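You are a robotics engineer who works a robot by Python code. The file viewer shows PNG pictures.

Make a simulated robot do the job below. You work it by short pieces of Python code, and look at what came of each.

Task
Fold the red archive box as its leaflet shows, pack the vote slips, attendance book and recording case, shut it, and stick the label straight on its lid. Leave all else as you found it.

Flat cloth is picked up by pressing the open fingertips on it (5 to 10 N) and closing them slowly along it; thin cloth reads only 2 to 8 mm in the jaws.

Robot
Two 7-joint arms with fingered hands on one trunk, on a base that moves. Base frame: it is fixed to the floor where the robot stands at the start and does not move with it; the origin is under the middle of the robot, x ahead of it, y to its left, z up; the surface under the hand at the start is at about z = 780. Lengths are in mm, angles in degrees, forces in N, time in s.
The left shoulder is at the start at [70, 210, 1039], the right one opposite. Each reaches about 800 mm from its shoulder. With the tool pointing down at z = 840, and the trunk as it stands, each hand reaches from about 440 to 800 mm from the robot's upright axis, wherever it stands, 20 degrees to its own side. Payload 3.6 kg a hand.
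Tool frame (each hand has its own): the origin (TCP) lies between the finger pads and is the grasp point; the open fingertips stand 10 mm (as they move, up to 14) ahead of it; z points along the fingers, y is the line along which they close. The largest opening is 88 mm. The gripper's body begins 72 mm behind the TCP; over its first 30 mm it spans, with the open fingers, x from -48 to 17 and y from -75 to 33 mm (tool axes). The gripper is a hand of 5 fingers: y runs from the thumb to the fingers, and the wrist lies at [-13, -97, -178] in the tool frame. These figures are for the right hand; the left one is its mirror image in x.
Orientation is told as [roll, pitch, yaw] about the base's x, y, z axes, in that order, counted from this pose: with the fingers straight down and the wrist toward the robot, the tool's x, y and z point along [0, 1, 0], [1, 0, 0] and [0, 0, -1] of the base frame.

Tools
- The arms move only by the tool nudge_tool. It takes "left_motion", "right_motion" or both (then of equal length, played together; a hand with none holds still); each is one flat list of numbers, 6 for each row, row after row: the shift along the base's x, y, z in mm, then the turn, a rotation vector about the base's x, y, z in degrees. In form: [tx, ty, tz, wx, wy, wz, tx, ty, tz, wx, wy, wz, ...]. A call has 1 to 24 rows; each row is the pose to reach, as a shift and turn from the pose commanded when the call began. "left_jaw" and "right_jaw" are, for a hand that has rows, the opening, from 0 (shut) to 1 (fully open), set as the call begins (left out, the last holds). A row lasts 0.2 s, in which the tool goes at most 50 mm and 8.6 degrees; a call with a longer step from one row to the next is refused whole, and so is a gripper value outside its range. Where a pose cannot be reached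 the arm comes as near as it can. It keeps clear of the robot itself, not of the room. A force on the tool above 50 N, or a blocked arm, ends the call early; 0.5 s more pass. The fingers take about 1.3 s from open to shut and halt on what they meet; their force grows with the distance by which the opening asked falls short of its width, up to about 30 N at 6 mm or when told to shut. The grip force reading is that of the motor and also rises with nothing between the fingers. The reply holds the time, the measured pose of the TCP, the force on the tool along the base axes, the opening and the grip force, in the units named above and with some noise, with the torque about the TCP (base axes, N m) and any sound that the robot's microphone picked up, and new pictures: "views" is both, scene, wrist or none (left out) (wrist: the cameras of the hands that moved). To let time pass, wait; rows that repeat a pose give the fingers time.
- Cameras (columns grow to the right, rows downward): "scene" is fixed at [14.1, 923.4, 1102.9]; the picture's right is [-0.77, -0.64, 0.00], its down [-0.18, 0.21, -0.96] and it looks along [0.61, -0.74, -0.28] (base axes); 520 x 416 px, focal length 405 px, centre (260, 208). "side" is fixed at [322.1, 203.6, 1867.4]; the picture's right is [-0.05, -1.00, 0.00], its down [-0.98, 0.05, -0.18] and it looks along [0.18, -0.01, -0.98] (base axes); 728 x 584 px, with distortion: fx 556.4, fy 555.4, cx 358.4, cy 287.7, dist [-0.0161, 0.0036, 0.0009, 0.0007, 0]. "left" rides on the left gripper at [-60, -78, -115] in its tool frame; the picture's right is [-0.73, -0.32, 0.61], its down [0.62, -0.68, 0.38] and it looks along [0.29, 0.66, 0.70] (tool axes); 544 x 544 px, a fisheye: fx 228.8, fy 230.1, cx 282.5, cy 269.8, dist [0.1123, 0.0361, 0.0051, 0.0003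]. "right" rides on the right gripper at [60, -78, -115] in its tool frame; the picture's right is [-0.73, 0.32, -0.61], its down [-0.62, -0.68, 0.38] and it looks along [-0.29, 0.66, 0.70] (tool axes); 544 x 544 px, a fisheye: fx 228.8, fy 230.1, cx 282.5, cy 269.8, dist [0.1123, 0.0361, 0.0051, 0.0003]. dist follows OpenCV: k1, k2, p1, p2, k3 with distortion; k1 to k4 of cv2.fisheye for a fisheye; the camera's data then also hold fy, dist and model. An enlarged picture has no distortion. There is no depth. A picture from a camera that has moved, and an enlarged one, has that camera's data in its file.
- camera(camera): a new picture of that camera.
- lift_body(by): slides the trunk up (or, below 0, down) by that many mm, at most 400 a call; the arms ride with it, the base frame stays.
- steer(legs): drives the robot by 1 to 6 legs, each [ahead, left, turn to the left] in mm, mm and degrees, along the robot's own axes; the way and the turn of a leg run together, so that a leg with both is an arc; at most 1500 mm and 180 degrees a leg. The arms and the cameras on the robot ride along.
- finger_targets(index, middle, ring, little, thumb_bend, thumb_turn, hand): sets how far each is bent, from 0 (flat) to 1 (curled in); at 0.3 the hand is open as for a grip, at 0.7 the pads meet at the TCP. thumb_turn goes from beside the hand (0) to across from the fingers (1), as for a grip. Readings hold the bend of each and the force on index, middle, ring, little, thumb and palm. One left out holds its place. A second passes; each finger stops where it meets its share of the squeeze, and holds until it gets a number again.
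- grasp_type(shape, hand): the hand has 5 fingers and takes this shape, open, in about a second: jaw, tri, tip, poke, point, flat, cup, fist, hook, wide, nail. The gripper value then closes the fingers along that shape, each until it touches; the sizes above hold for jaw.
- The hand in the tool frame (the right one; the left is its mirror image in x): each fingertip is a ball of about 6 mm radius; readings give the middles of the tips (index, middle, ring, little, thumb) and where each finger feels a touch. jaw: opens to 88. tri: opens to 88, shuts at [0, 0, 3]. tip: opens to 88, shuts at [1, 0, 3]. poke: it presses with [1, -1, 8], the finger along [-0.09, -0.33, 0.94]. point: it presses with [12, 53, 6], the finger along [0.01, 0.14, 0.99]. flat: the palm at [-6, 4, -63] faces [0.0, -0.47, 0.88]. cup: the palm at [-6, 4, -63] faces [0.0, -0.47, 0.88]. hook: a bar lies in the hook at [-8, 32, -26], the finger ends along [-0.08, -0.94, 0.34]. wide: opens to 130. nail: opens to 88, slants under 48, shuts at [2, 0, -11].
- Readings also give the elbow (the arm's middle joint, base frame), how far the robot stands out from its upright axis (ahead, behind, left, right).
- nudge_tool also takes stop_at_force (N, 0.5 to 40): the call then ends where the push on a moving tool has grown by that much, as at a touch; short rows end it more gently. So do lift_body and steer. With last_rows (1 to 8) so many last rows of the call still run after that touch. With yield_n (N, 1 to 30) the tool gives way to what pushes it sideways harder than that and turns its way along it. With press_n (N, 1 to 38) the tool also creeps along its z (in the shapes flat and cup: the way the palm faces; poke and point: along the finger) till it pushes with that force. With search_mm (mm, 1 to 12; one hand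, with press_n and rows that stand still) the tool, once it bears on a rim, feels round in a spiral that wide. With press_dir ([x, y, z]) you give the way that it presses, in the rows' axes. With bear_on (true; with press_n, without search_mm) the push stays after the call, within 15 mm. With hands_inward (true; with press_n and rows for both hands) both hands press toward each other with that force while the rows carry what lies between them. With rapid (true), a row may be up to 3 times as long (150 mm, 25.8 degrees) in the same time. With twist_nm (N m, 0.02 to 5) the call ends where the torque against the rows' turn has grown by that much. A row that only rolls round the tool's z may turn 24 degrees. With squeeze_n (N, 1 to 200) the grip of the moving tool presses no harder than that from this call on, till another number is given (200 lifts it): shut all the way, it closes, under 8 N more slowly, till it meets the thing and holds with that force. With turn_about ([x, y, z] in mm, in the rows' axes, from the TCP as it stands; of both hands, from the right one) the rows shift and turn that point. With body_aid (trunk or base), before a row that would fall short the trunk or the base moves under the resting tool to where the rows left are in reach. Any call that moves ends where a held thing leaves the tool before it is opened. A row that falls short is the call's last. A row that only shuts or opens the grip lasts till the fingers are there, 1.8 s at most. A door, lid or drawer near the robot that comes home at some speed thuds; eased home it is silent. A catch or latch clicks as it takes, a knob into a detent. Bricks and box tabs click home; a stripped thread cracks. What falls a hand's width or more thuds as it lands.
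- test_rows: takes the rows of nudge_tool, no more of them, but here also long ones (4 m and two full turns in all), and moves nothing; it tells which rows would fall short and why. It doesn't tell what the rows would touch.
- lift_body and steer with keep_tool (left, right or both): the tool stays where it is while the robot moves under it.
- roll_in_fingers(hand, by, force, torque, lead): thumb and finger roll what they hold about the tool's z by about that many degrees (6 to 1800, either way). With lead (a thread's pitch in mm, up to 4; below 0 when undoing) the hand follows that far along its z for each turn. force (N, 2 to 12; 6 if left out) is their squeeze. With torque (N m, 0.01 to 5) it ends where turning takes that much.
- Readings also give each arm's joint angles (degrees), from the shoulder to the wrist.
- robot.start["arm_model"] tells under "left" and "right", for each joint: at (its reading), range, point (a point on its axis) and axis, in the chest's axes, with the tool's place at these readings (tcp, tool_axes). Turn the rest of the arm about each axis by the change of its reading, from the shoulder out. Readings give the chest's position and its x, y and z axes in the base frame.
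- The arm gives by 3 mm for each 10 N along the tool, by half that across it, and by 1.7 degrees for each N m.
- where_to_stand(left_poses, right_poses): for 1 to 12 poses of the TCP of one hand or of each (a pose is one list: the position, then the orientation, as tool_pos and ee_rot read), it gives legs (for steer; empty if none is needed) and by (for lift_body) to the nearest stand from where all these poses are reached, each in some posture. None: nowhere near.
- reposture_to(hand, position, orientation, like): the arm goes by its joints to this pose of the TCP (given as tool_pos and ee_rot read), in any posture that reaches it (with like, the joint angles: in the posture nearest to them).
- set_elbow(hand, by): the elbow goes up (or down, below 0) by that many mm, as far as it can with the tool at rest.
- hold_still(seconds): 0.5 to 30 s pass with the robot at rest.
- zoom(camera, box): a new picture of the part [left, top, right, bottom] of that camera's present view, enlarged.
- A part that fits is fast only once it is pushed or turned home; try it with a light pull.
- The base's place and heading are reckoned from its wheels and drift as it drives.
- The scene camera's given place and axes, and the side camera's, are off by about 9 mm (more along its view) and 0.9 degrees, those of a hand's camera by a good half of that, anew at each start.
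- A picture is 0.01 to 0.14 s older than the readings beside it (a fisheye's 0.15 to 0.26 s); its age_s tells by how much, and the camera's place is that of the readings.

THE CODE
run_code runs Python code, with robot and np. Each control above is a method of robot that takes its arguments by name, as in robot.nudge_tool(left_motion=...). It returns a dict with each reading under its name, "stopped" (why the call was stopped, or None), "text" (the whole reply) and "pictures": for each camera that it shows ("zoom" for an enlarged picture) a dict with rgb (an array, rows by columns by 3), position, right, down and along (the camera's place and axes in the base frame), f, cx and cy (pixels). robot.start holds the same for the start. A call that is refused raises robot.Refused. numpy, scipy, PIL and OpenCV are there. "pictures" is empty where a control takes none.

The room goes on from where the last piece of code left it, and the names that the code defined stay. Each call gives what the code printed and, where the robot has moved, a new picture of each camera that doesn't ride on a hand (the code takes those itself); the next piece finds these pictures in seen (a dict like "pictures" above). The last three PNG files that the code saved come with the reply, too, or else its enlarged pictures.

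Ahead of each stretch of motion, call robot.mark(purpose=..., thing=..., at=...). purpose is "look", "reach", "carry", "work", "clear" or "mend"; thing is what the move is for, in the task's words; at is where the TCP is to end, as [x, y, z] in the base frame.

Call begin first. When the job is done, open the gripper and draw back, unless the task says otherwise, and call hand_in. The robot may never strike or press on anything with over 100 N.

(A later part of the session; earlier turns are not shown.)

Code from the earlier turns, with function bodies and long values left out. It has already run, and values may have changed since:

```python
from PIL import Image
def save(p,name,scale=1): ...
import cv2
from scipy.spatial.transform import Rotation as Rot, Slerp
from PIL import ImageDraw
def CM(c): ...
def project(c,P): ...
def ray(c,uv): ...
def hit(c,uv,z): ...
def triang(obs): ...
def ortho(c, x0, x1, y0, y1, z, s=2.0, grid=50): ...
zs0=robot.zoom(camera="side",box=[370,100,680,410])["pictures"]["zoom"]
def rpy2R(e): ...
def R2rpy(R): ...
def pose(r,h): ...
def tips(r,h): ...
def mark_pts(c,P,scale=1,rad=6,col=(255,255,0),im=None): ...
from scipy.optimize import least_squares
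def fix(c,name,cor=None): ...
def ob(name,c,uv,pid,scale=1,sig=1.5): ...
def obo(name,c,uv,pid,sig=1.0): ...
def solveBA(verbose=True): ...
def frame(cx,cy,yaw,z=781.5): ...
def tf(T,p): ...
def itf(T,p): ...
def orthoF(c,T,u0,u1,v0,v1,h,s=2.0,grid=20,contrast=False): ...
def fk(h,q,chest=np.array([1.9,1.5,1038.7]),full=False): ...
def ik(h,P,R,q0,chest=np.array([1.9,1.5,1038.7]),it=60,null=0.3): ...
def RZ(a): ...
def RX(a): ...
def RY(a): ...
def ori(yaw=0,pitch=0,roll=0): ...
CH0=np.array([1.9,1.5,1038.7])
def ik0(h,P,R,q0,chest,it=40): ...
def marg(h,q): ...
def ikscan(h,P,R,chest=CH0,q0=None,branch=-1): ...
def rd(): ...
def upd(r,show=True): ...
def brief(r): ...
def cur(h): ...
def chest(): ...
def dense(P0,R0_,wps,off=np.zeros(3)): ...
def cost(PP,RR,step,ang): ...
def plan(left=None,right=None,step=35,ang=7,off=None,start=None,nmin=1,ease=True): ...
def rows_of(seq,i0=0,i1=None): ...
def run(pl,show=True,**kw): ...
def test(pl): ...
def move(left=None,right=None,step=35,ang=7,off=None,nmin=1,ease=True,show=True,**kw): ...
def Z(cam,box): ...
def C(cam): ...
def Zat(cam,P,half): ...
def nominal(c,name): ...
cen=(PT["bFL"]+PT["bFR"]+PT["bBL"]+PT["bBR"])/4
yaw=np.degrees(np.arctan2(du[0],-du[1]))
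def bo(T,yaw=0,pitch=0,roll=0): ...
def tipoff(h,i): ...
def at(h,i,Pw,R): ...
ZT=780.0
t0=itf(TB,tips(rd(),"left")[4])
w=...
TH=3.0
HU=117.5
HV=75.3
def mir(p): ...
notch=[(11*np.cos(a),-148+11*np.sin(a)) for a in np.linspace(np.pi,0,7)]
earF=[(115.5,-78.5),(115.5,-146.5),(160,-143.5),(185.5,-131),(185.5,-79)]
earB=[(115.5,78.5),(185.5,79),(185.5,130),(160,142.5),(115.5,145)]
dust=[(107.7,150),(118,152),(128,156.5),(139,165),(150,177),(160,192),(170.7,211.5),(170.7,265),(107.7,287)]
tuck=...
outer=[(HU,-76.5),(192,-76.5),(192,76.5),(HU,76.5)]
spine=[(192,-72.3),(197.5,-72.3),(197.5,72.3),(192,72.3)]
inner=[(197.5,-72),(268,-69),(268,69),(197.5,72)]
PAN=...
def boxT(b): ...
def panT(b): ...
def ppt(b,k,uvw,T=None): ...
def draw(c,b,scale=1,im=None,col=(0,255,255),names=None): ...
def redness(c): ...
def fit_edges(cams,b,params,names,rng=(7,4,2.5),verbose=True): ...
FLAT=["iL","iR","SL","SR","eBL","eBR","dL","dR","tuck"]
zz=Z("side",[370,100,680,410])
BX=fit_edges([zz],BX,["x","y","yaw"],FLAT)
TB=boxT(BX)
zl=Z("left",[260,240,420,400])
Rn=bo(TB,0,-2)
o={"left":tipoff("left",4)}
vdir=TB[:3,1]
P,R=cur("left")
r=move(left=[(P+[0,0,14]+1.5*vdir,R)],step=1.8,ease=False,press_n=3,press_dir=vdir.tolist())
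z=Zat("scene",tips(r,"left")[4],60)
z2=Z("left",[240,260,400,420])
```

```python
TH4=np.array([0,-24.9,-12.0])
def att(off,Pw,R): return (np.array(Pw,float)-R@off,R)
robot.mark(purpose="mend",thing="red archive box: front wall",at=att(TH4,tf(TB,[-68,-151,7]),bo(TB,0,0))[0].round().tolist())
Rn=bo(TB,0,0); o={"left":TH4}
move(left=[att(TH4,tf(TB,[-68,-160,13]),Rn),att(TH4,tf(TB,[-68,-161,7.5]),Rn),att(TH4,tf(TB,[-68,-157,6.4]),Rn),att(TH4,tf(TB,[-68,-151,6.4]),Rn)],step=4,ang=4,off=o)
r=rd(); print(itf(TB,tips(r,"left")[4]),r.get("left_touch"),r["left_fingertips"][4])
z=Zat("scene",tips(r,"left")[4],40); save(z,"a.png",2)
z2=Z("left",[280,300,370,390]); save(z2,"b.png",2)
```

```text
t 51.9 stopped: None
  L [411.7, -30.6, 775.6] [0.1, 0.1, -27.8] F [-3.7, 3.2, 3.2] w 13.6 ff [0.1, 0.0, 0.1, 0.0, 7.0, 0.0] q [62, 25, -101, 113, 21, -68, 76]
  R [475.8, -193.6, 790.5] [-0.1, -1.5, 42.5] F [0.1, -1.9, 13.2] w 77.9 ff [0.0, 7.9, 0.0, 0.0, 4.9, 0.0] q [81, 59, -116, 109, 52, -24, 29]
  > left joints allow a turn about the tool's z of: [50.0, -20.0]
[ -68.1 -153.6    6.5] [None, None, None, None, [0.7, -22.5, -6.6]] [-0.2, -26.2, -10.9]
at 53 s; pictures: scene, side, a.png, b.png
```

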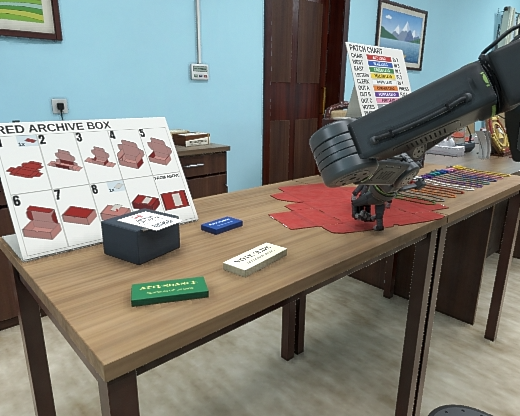

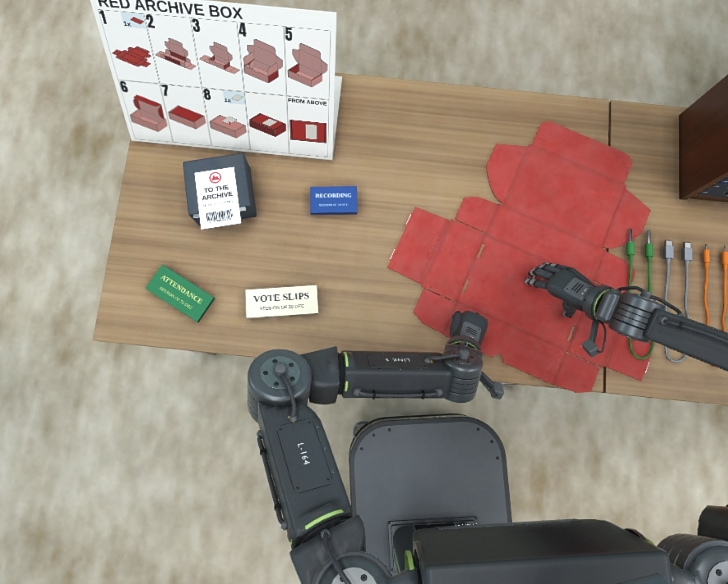

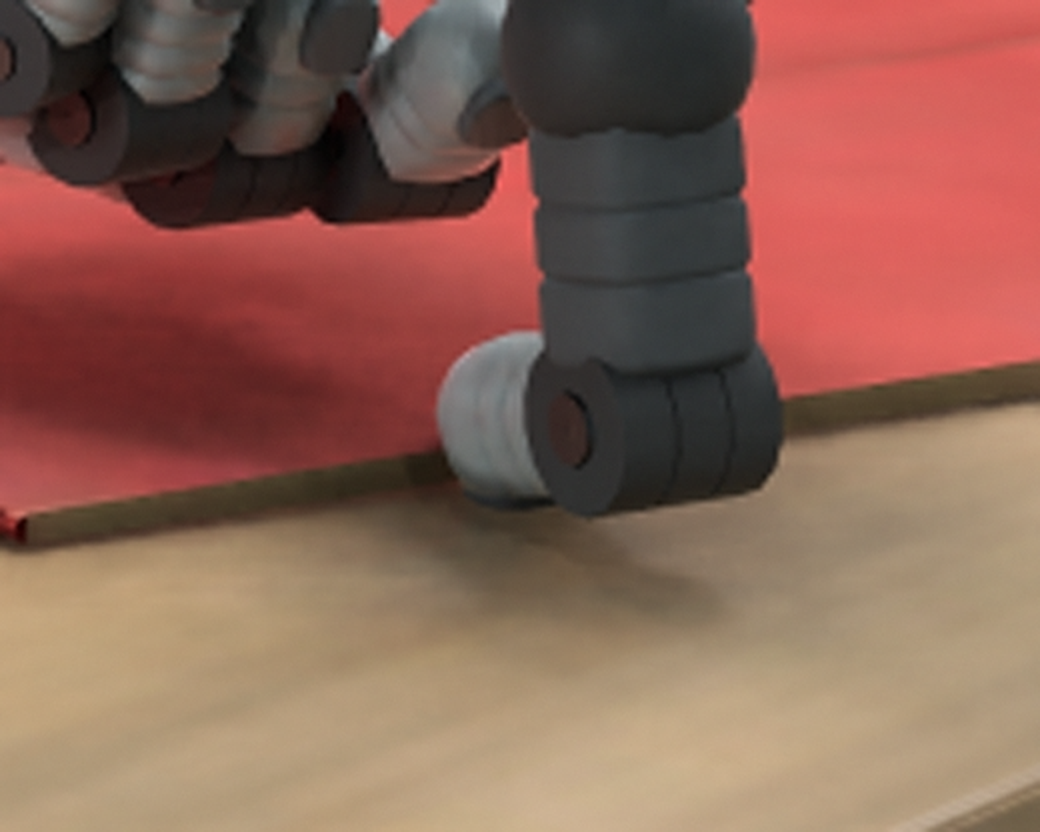

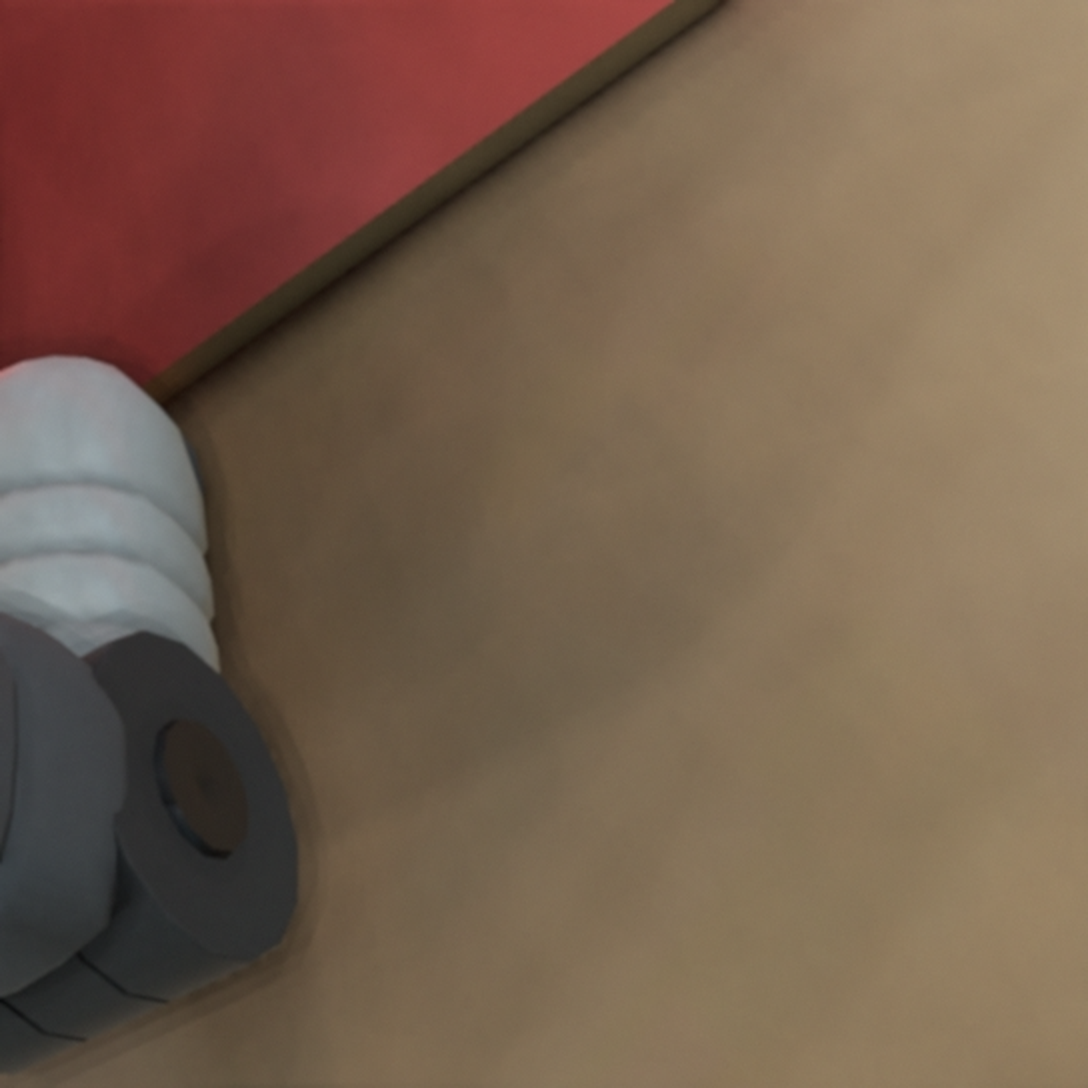

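```python
P,R=cur("left"); t0=itf(TB,P+R@TH4); vdir=TB[:3,1]
robot.mark(purpose="work",thing="red archive box: front wall",at=(P+[0,0,20]).round().tolist())
w=[att(TH4,tf(TB,t0+[0,0.1,2.5]),bo(TB,0,-3)),att(TH4,tf(TB,t0+[0,0.5,7]),bo(TB,0,-8)),att(TH4,tf(TB,t0+[0,1.5,13]),bo(TB,0,-10)),att(TH4,tf(TB,t0+[0,3.2,19]),bo(TB,0,-10))]
r=move(left=w,step=2.6,ang=2.5,ease=False,off=o,press_n=4.5,press_dir=vdir.tolist())
print(itf(TB,tips(r,"left")[4]),r.get("left_touch"),r["left_fingertips"][4])
z=Zat("scene",tips(r,"left")[4],70); mark_pts(z,tips(r,"left"),2).save("a.png")
z2=Z("left",[240,260,400,420]); mark_pts(z2,tips(r,"left"),2).save("b.png")
```

```text
t 55.3 stopped: None
  L [415.5, -32.6, 796.8] [-0.1, -10.1, -27.9] F [-2.0, 1.7, -3.8] w 14.7 ff [0.0, 0.0, 0.0, 0.0, 5.7, 0.0] q [59, 27, -100, 118, 7, -69, 80]
  R [476.3, -193.5, 790.4] [0.0, -1.6, 42.6] F [0.3, -0.9, 12.5] w 77.8 ff [0.0, 8.1, 0.1, 0.0, 4.3, 0.1] q [81, 59, -116, 109, 52, -24, 29]
  > left joints allow a turn about the tool's z of: [80.0, -10.0]
[ -68.5 -151.6   21.7] [None, None, None, None, [2.4, -22.7, -5.2]] [0.1, -27.2, -9.8]
at 56 s; pictures: scene, side, a.png, b.png
```

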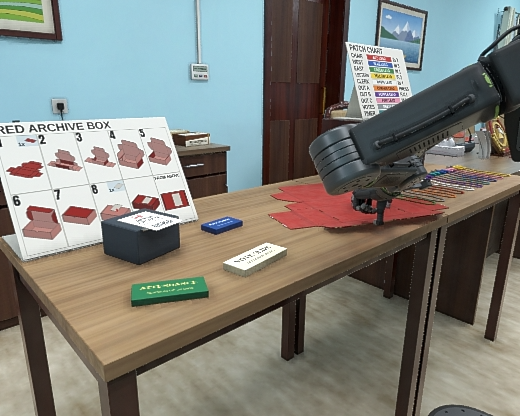

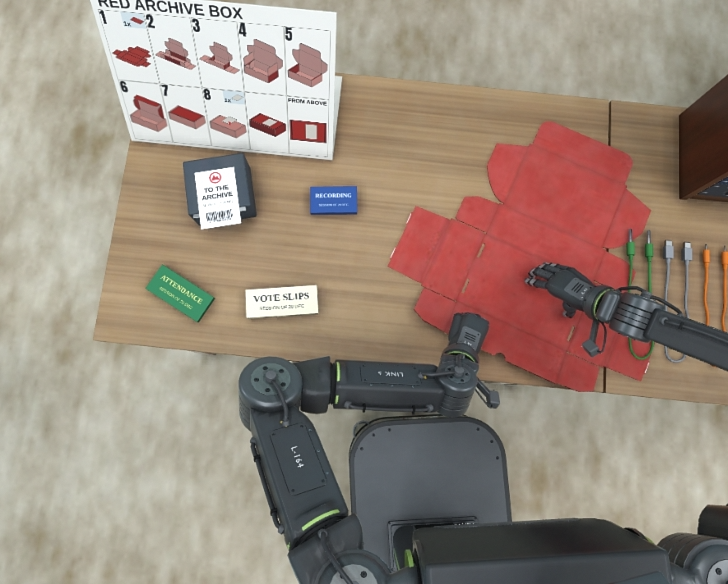

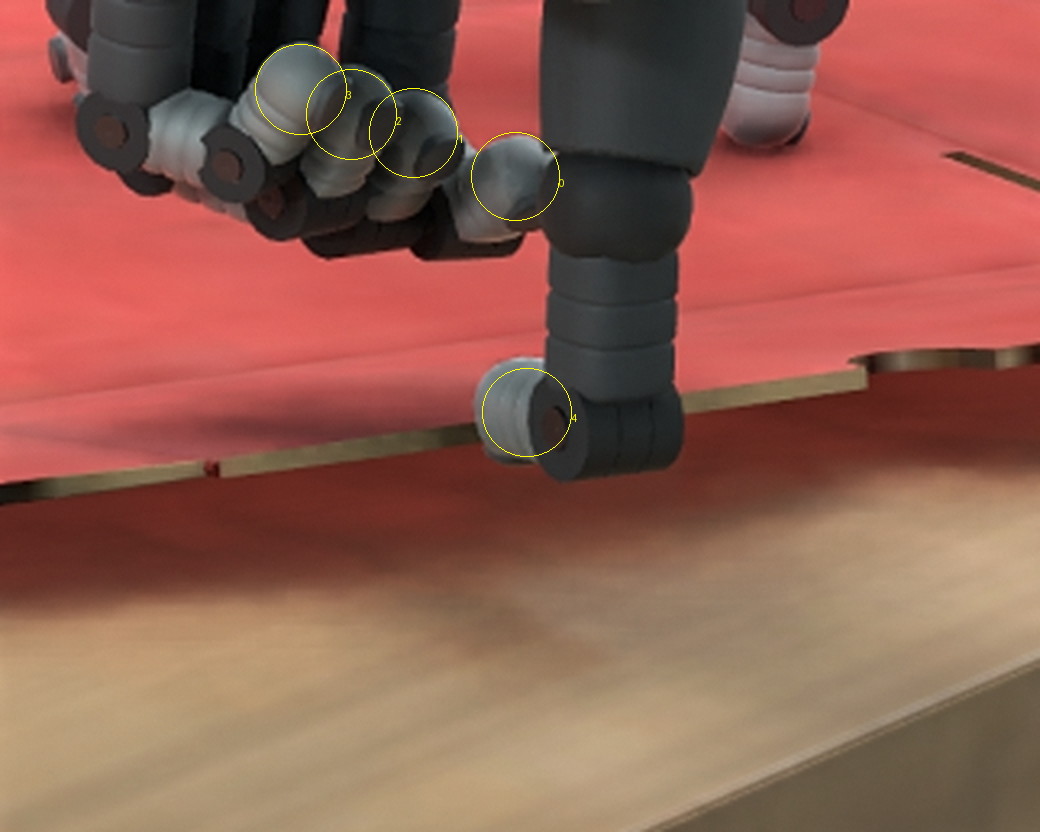

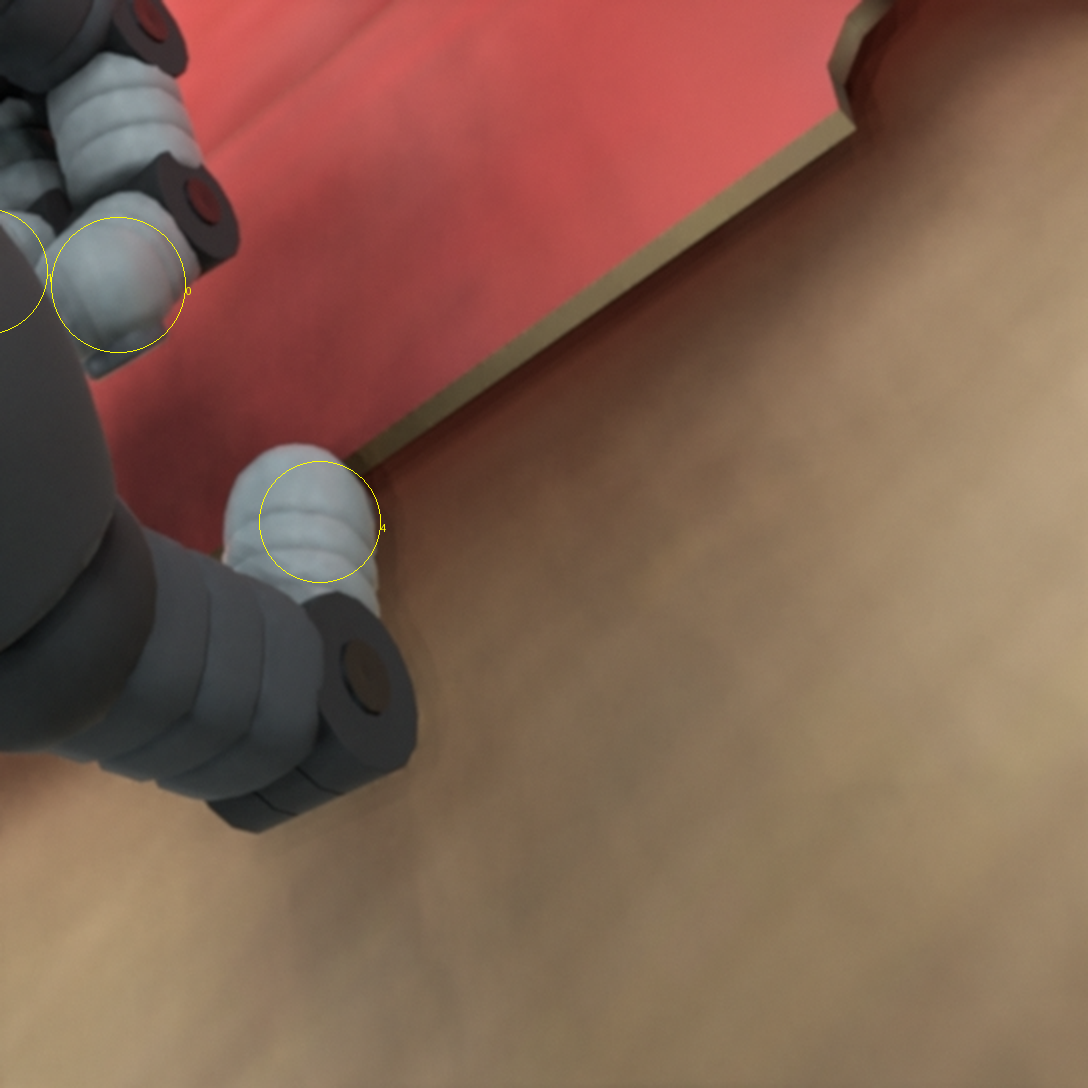

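```python
upd(robot.nudge_tool(right_motion=[0]*12,press_n=18,bear_on=True),False)
zz=Z("side",[370,100,680,410]); BX=fit_edges([zz],BX,["x","y","yaw"],FLAT); TB=boxT(BX)
P,R=cur("left"); NE=np.array([0,-22.7,-5.2]); e0=itf(TB,P+R@NE); rho0=np.hypot(e0[1]+HV,e0[2]-1.5); th0=np.degrees(np.arctan2(e0[2]-1.5,-(e0[1]+HV))); print(e0,rho0,th0)
def fw(th,rho,u=e0[0]): a=np.radians(th); return tf(TB,[u,-HV-rho*np.cos(a),1.5+rho*np.sin(a)])
w=[att(NE,fw(t,rho0-d),bo(TB,0,p)) for t,d,p in ((22,0.3,-10),(32,0.6,-10),(42,0.8,-9),(52,1,-8),(62,1.2,-6),(72,1.5,-4))]
pl=plan(left=w,step=8,ang=3,off={"left":NE}); test(pl)
robot.mark(purpose="work",thing="red archive box: front wall",at=w[-1][0].round().tolist())
r=run(pl)
print(itf(TB,tips(r,"left")[4]),r.get("left_touch"),r["left_fingertips"][4])
BX["F"]=72
z=Zat("scene",tf(TB,[-40,-80,30]),170); draw(z,BX,2).save("a.png")
z2=Z("left",[240,260,400,420]); mark_pts(z2,tips(r,"left"),2).save("b.png")
```

```text
fit n=256 med=0.94 {'x': 493.1, 'y': -150.6, 'yaw': -28.2}
[ -67.1 -147.4   18.4] 74.04517084602355 13.191818978465012
every row is in reach
left fingertips at the last pose, as now bent (base frame): [[445.0, -53.0, 883.0], [458.0, -48.0, 887.0], [462.0, -34.0, 893.0], [465.0, -24.0, 898.0], [435.0, -43.0, 856.0]]
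t 63.6 stopped: None
  L [457.9, -54.4, 848.1] [0.0, -4.0, -28.3] F [-3.4, 2.8, -0.3] w 14.7 ff [0.0, 0.0, 0.0, 0.1, 4.3, 0.1] q [68, 22, -94, 111, 28, -69, 71]
  R [477.9, -192.7, 791.1] [-0.1, -1.6, 42.6] F [0.9, -1.9, 18.2] w 77.9 ff [0.0, 10.0, 0.1, 0.0, 7.9, 0.1] q [81, 59, -116, 109, 52, -24, 29]
  > left joints allow a turn about the tool's z of: [50.0, -110.0]
[ -68.3 -104.3   76. ] [None, None, None, None, [2.8, -23.9, -4.0]] [0.1, -27.2, -9.8]
at 65 s; pictures: scene, side, a.png, b.png
```

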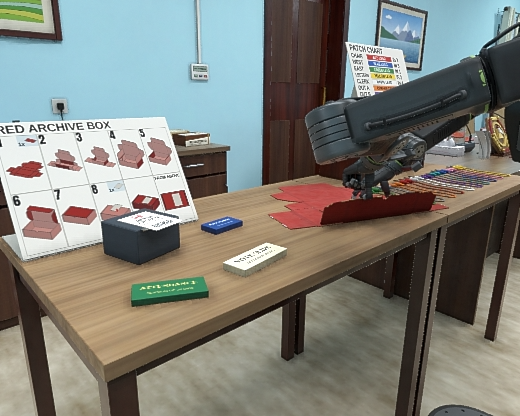

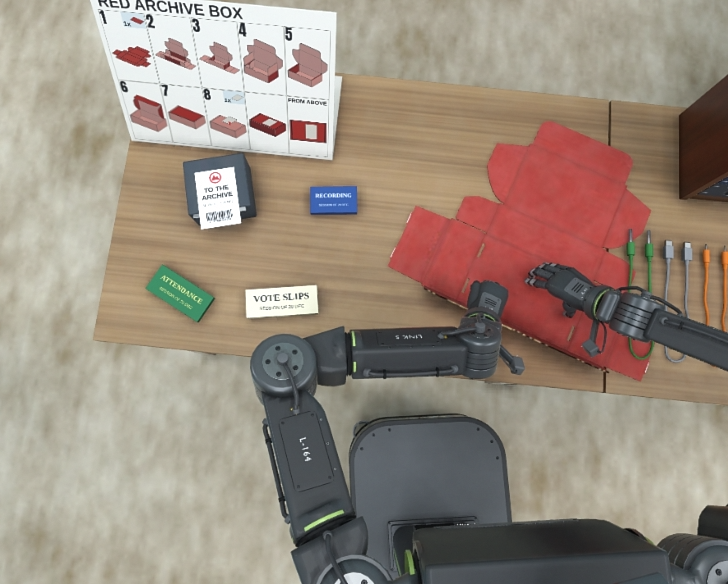

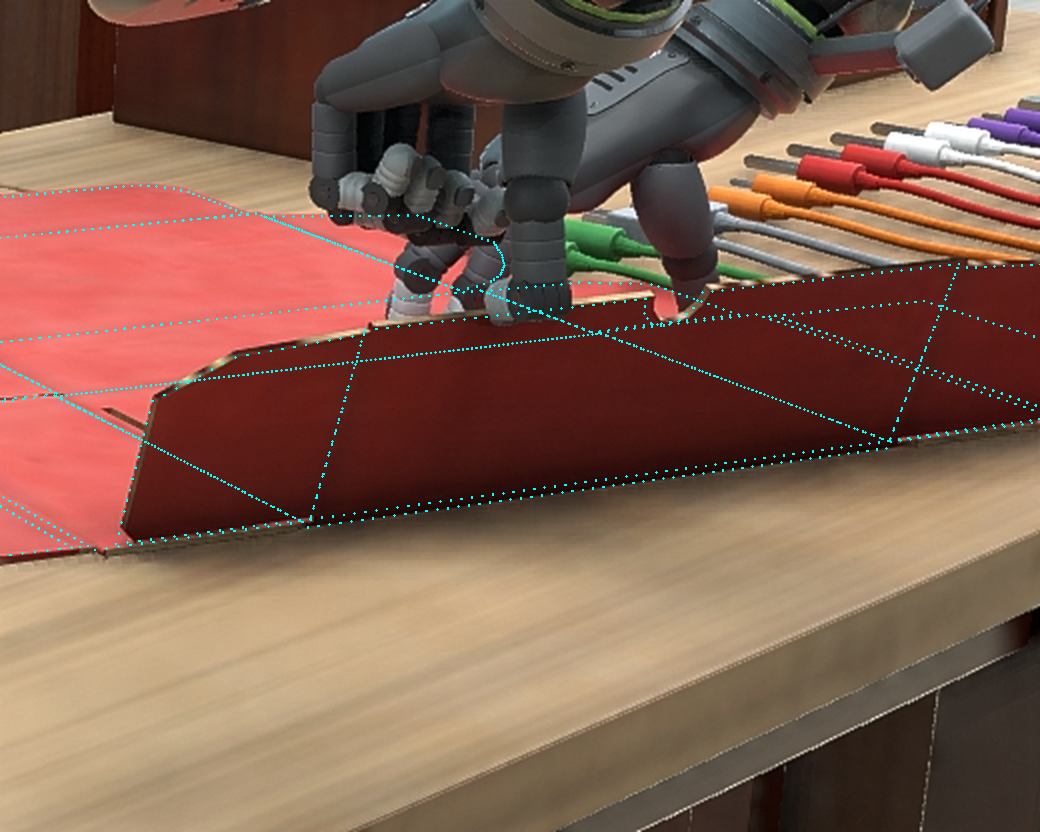

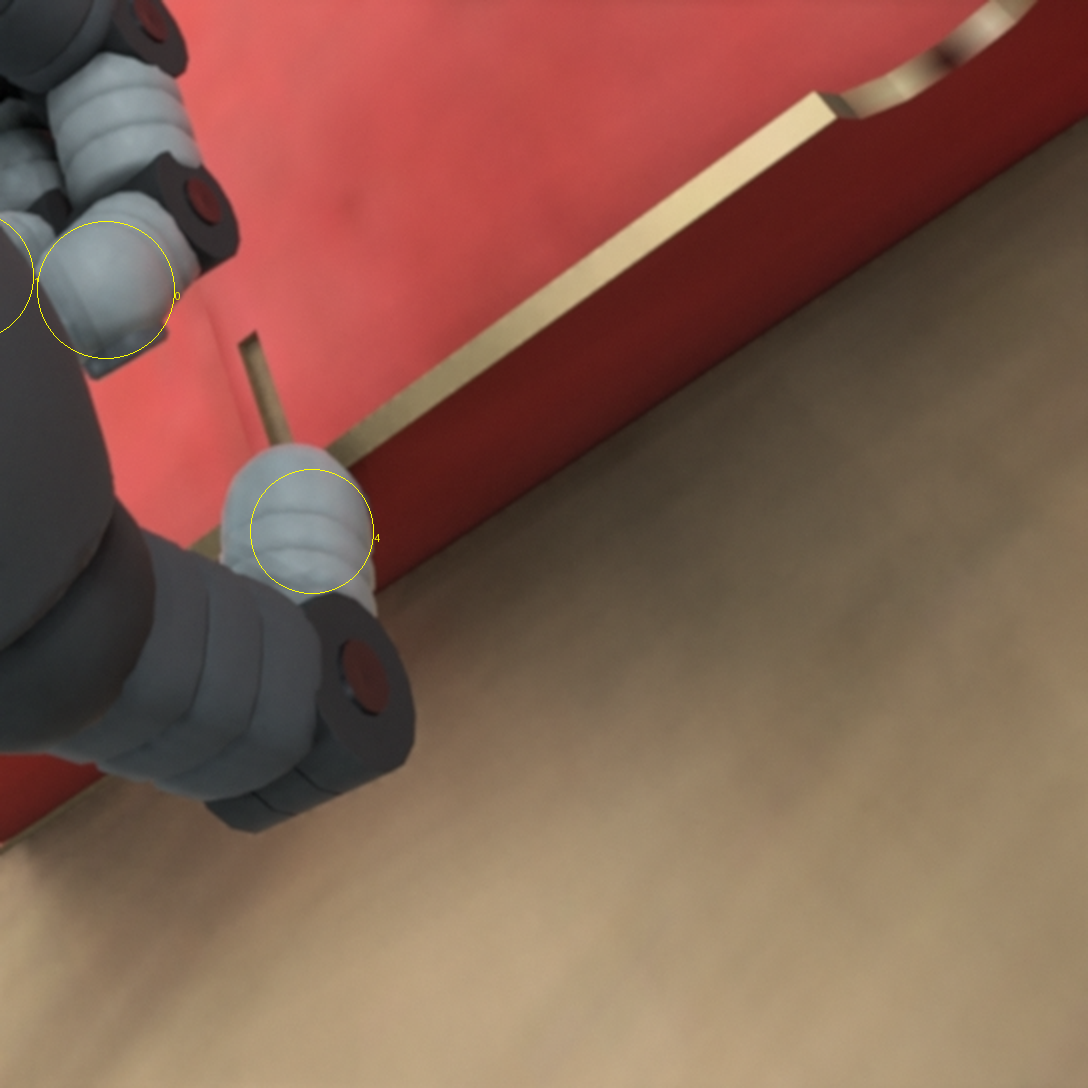

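```python
w=[att(NE,fw(t,rho),bo(TB,0,p)) for t,rho,p in ((82,71,-2),(92,68.5,0),(102,66,2),(112,65,4))]
r=move(left=w,step=8,ang=3,off={"left":NE})
print(itf(TB,tips(r,"left")[4]),r.get("left_touch"),r["left_fingertips"][4])
def meas(params,names,cams=None,b=None,rng=(8,4,2.5)):
    return fit_edges(cams,b or BX,params,names,rng)
zc=Zat("scene",tf(TB,[-40,-60,30]),190); BX["F"]=108
b1=fit_edges([zc],BX,["F"],["eFL"],(12,6,3)); draw(zc,b1,2).save("a.png")
w=[att(NE,fw(t,rho),bo(TB,0,p)) for t,rho,p in ((107,65,3),(102,65,2))]
r=move(left=w,step=6,ang=3,off={"left":NE})
print(itf(TB,tips(r,"left")[4]),r.get("left_touch"),r["left_fingertips"][4])
zc=Zat("scene",tf(TB,[-40,-60,30]),190); BX["F"]=99
b2=fit_edges([zc],BX,["F"],["eFL"],(12,6,3)); draw(zc,b2,2).save("b.png")
```

```text
t 68.5 stopped: None
  L [500.8, -78.9, 836.4] [-0.1, 4.1, -28.4] F [-3.1, 0.7, 3.4] w 13.3 ff [0.0, 0.0, 0.0, 0.0, 5.1, 0.0] q [71, 13, -93, 92, 43, -65, 60]
  R [476.8, -193.1, 792.2] [-0.1, -1.7, 42.6] F [1.0, -2.4, 18.5] w 77.9 ff [0.1, 10.9, 0.0, 0.0, 6.9, 0.1] q [81, 59, -116, 109, 52, -23, 29]
  > left joints allow a turn about the tool's z of: [100.0, -80.0]
[-67.5 -52.4  69.7] [None, None, None, None, [2.4, -21.2, -4.7]] [0.5, -26.2, -11.5]
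fit n=14 med=0.16 {'F': 72.7}
t 70.9 stopped: None
  L [491.0, -73.1, 836.9] [0.2, 2.0, -27.9] F [-0.9, 0.9, 1.4] w 13.2 ff [0.1, 0.0, 0.0, 0.0, 1.5, 0.0] q [70, 16, -93, 98, 39, -66, 64]
  R [476.8, -192.9, 792.0] [0.0, -1.5, 42.7] F [1.5, -1.9, 17.5] w 77.7 ff [0.0, 10.3, 0.0, 0.1, 7.0, 0.0] q [81, 59, -116, 109, 52, -24, 29]
  > left joints allow a turn about the tool's z of: [110.0, -80.0]
[-66.6 -63.3  69.9] [None, None, None, None, [1.9, -20.9, -7.0]] [-0.6, -25.2, -12.1]
fit n=14 med=0.08 {'F': 70.0}
at 71 s; pictures: scene, side, a.png, b.png
```

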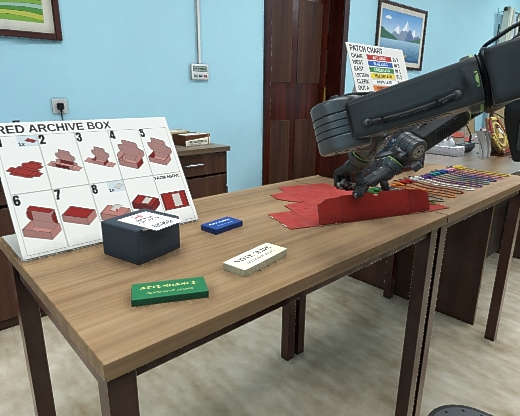

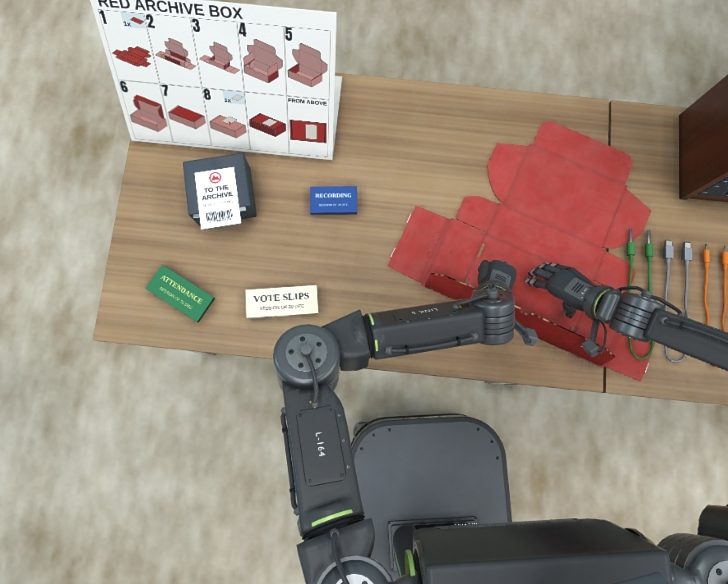

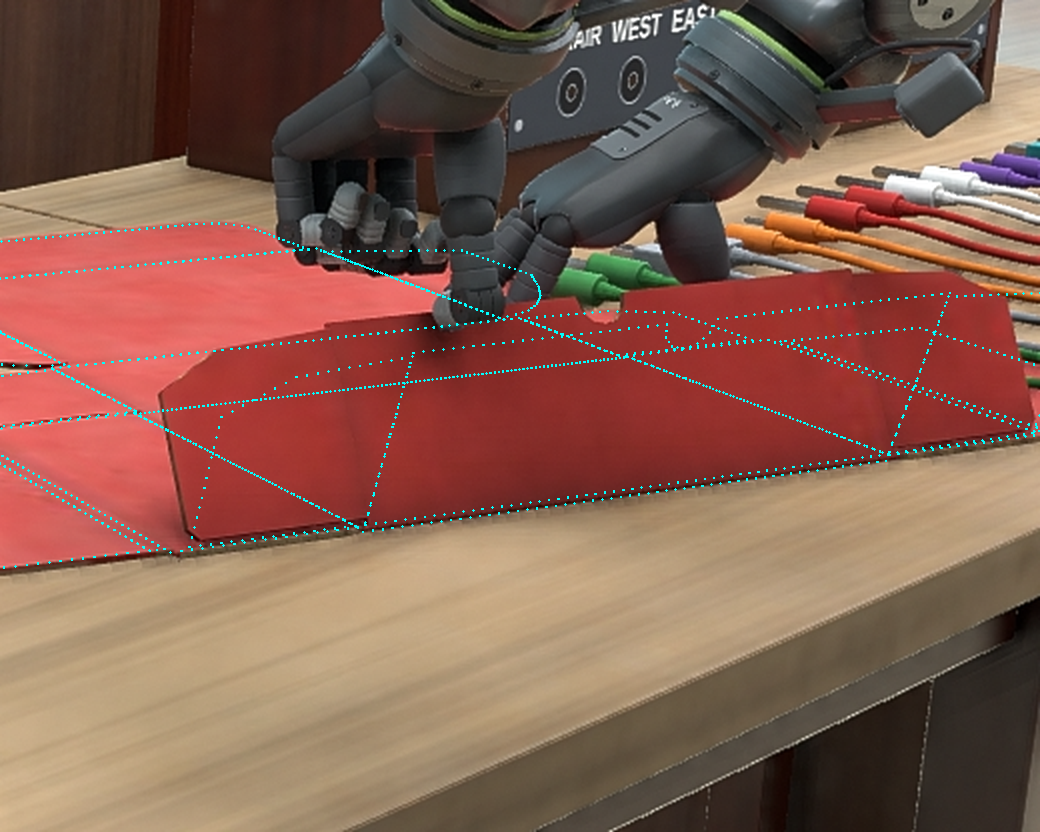

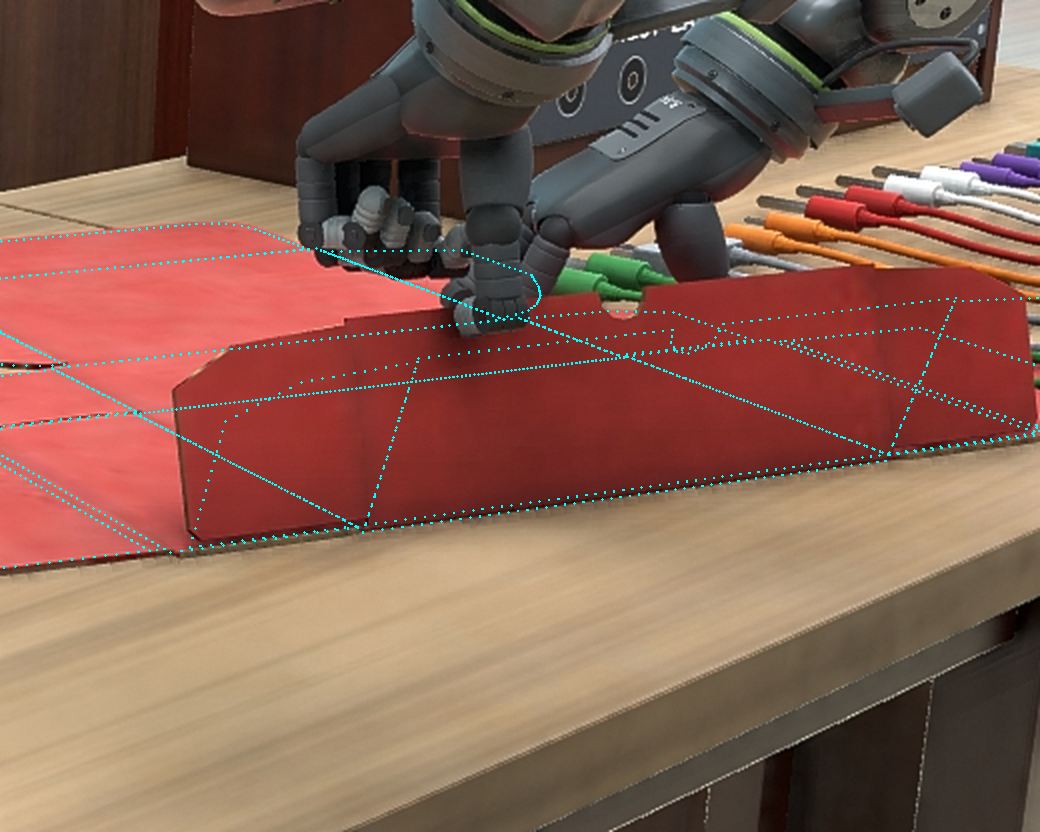

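```python
def fit_pts(obs,b,params,verbose=True):
    # obs: (camera, scale, panel, (u,v,w), pixel)
    b=dict(b)
    def res(x):
        bb=dict(b); bb.update(zip(params,x)); T=panT(bb); out=[]
        for c,s,k,m,uv in obs:
            W=tf(T[k],np.array(m,float)); ppm=c["f"]/np.linalg.norm(W-c["position"])
            out+=list((project(c,W)-((np.array(uv)+0.5)/s-0.5))/ppm)
        return np.array(out+[(xx-b[p])*0.003 for xx,p in zip(x,params)])
    s=least_squares(res,[b[p] for p in params]); b.update(zip(params,map(float,s.x)))
    if verbose: print({p:round(b[p],1) for p in params},"res",np.round(s.fun[:2*len(obs)],1))
    return b
fit_pts([(zc,2,"F",(-115.5,-148,0),(325,324)),(zc,2,"F",(115.5,-148,0),(850,269))],BX,["F"])
fit_pts([(zc,2,"F",(-115.5,-148,0),(344,319)),(zc,2,"F",(115.5,-148,0),(872,265))],BX,["F"])
BX["F"]=99
zz=Z("side",[370,100,680,410]); BX=fit_edges([zz],BX,["x","y","yaw"],FLAT); TB=boxT(BX); draw(zz,BX,2).save("a.png")
zr=C("right"); draw(zr,BX,2).save("b.png")
```

```text
{'F': 114.2} res [ 0.5 -0.4 -0.6 -0.5]
{'F': 104.8} res [ 0.5  0.3 -0.4 -0.2]
fit n=281 med=1.05 {'x': 492.5, 'y': -150.2, 'yaw': -28.3}
at 75 s; pictures: a.png, b.png
```

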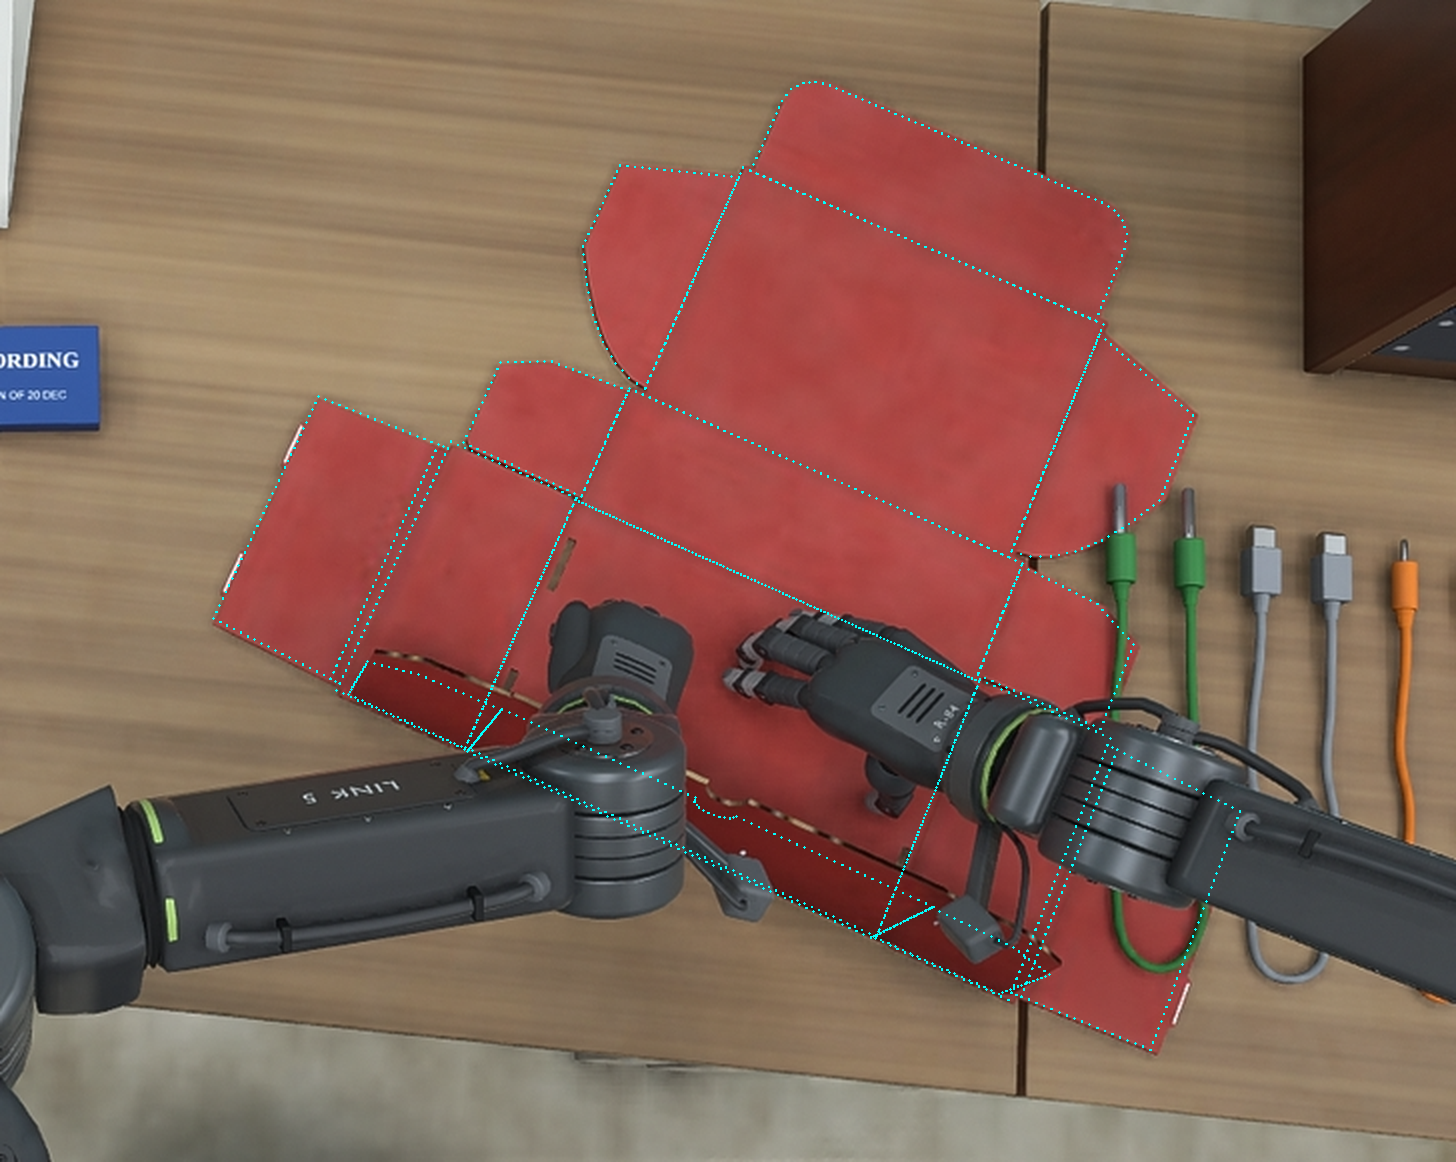

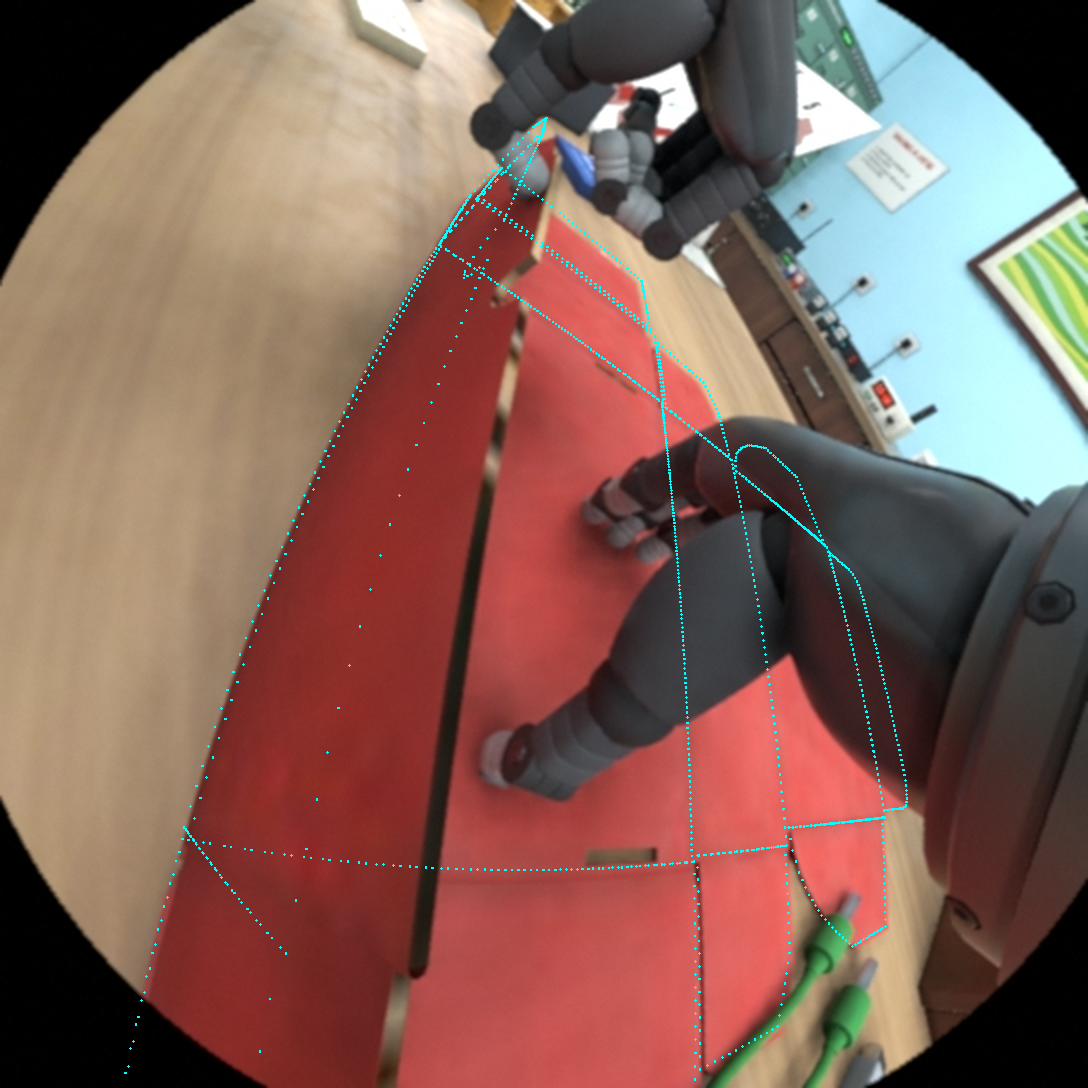

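```python
IX=np.array([-2.1,23.7,-10.5])
def chk(lst,dzs):
    for dz in dzs:
        print("trunk",dz)
        for h,n,(P,R) in lst:
            b=ikscan(h,np.array(P,float),R,CH0+[0,0,dz],q0=[60,40,-90,100,60,-50,20])
            print("  ",h,n,np.round(P),None if b is None else (np.round(b[1]).astype(int).tolist(),round(b[0])))
T1=frame(445,-45,0,ZT)
lst=[("left","grip",(tf(T1,[-50,-75,52]),bo(T1,0,0))),("left","grip p20",(tf(T1,[-50,-75,52]),bo(T1,0,20))),
("left","dustnail",att(IX,tf(T1,[-122,288,7]),bo(T1,15,0))),("left","dustnail0",att(IX,tf(T1,[-122,288,7]),bo(T1,0,-8))),("left","dust top",att(IX,tf(T1,[-122,10,205]),bo(T1,0,0))),
("right","dustnail",att(IX*[-1,1,1],tf(T1,[122,288,7]),bo(T1,-15,0))),("right","hold",(tf(T1,[30,-8,11]),bo(T1,45,0))),("right","fence",(np.array([435,-293,803]),ori(43,-15))),
("left","wingnail",att(TH4,tf(T1,[-275,-5,7]),bo(T1,-90,0))),("left","wingtop",att(TH4,tf(T1,[-110,-5,150]),bo(T1,-90,0)))]
chk(lst,(0,60,120))
```

```text
trunk 0
   left grip [370.   5. 832.] ([123, 10, -122, 135, 63, -71, 131], 9)
   left grip p20 [370.   5. 832.] ([123, 15, -122, 124, 88, -58, 106], 20)
   left dustnail [710.  73. 776.] ([91, 6, -116, 48, 73, -54, 71], 27)
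   left dustnail0 [711.  79. 773.] ([79, 17, -91, 61, 44, -53, 61], 28)
   left dust top [431.  79. 974.] ([142, 33, -120, 129, 86, -65, 93], 15)
   right dustnail [ 710. -163.  776.] ([90, 20, -111, 57, 67, -53, 67], 28)
   right hold [437. -75. 791.] ([86, 50, -100, 127, 56, -51, 43], 17)
   right fence [ 435 -293  803] ([84, 92, -102, 122, 103, -25, -28], 22)
   left wingnail [440. 205. 775.] ([102, 62, -121, 107, 126, -47, -66], 26)
   left wingtop [440.  40. 918.] ([106, 42, -99, 109, 119, -54, -30], 27)
trunk 60
   left grip [370.   5. 832.] ([117, 3, -131, 132, 53, -69, 141], 12)
   left grip p20 [370.   5. 832.] ([114, 12, -127, 122, 76, -57, 113], 20)
   left dustnail [710.  73. 776.] ([78, 4, -98, 40, 54, -55, 67], 26)
   left dustnail0 [711.  79. 773.] ([73, 14, -92, 54, 40, -47, 62], 34)
   left dust top [431.  79. 974.] ([129, 34, -118, 132, 72, -69, 101], 12)
   right dustnail [ 710. -163.  776.] ([76, 19, -92, 51, 50, -55, 62], 26)
   right hold [437. -75. 791.] ([68, 49, -92, 122, 46, -52, 39], 22)
   right fence [ 435 -293  803] ([-13, 55, 8, 117, 81, -52, -32], 27)
   left wingnail [440. 205. 775.] ([90, 60, -117, 102, 123, -43, -70], 30)
   left wingtop [440.  40. 918.] ([91, 42, -92, 110, 107, -55, -28], 26)
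trunk 120
   left grip [370.   5. 832.] ([106, 0, -136, 127, 43, -71, 144], 10)
   left grip p20 [370.   5. 832.] ([102, 12, -127, 119, 65, -60, 115], 20)
   left dustnail [710.  73. 776.] ([67, -6, -78, 17, 38, -47, 56], 15)
   left dustnail0 [711.  79. 773.] ([67, 9, -92, 42, 37, -39, 62], 32)
   left dust top [431.  79. 974.] ([120, 32, -122, 133, 60, -69, 109], 11)
   right dustnail [ 710. -163.  776.] ([70, 13, -92, 39, 49, -47, 60], 34)
   right hold [437. -75. 791.] ([57, 47, -88, 116, 38, -48, 36], 28)
   right fence [ 435 -293  803] ([-13, 51, 1, 110, 81, -47, -41], 34)
   left wingnail [440. 205. 775.] ([82, 55, -118, 96, 126, -37, -78], 29)
   left wingtop [440.  40. 918.] ([81, 42, -90, 109, 99, -53, -29], 28)
at 75 s; pictures: none, as the robot has not moved
```

```python
robot.mark(purpose="reach",thing="red archive box: front wall (as a handle)",at=tf(TB,[-70,-68,58]).round().tolist())
move(left=[att(TH4,tf(TB,[-68,-76,74]),bo(TB,0,2)),(tf(TB,[-70,-66,96]),bo(TB,0,5))],step=20,show=False)
upd(robot.grasp_type(shape="jaw",hand="left"),False)
zc=Zat("scene",tf(TB,[-40,-60,30]),190); BX["F"]=100; draw(zc,BX,2,names=["F","eFL","eFR"]).save("a.png")
r=move(left=[(tf(TB,[-70,-66,60]),bo(TB,0,5))],step=10,left_jaw=0.35,nmin=5)
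print(r["left_fingertips"]); print(itf(TB,tips(r,"left")))
zr=C("right"); draw(zr,BX,2,names=["F","eFL","eFR","base"]).save("b.png")
```

```text
t 80.0 stopped: None
  L [465.9, -59.3, 840.4] [-0.1, 4.9, -28.4] F [-1.4, 0.8, -1.6] w 23.8 ff [5.1, 0.1, 0.1, 0.1, 7.0, 0.0] q [73, 18, -96, 103, 42, -67, 66]
  R [477.0, -193.7, 790.7] [-0.1, -1.4, 42.7] F [0.6, -1.4, 18.5] w 77.9 ff [0.1, 9.8, 0.1, 0.0, 8.5, 0.0] q [81, 59, -116, 109, 52, -24, 29]
  > left joints allow a turn about the tool's z of: [110.0, -90.0]
[[-4.3, 7.8, 0.7], [8.7, 12.0, 0.1], [23.3, 17.5, 0.4], [36.0, 19.3, -9.8], [-1.8, -3.4, -2.9]]
[[ -63.1  -58.8   59. ]
 [ -76.1  -54.6   59.3]
 [ -90.7  -49.1   58.5]
 [-103.4  -46.4   68.5]
 [ -65.7  -69.7   63.6]]
at 80 s; pictures: scene, side, a.png, b.png
```

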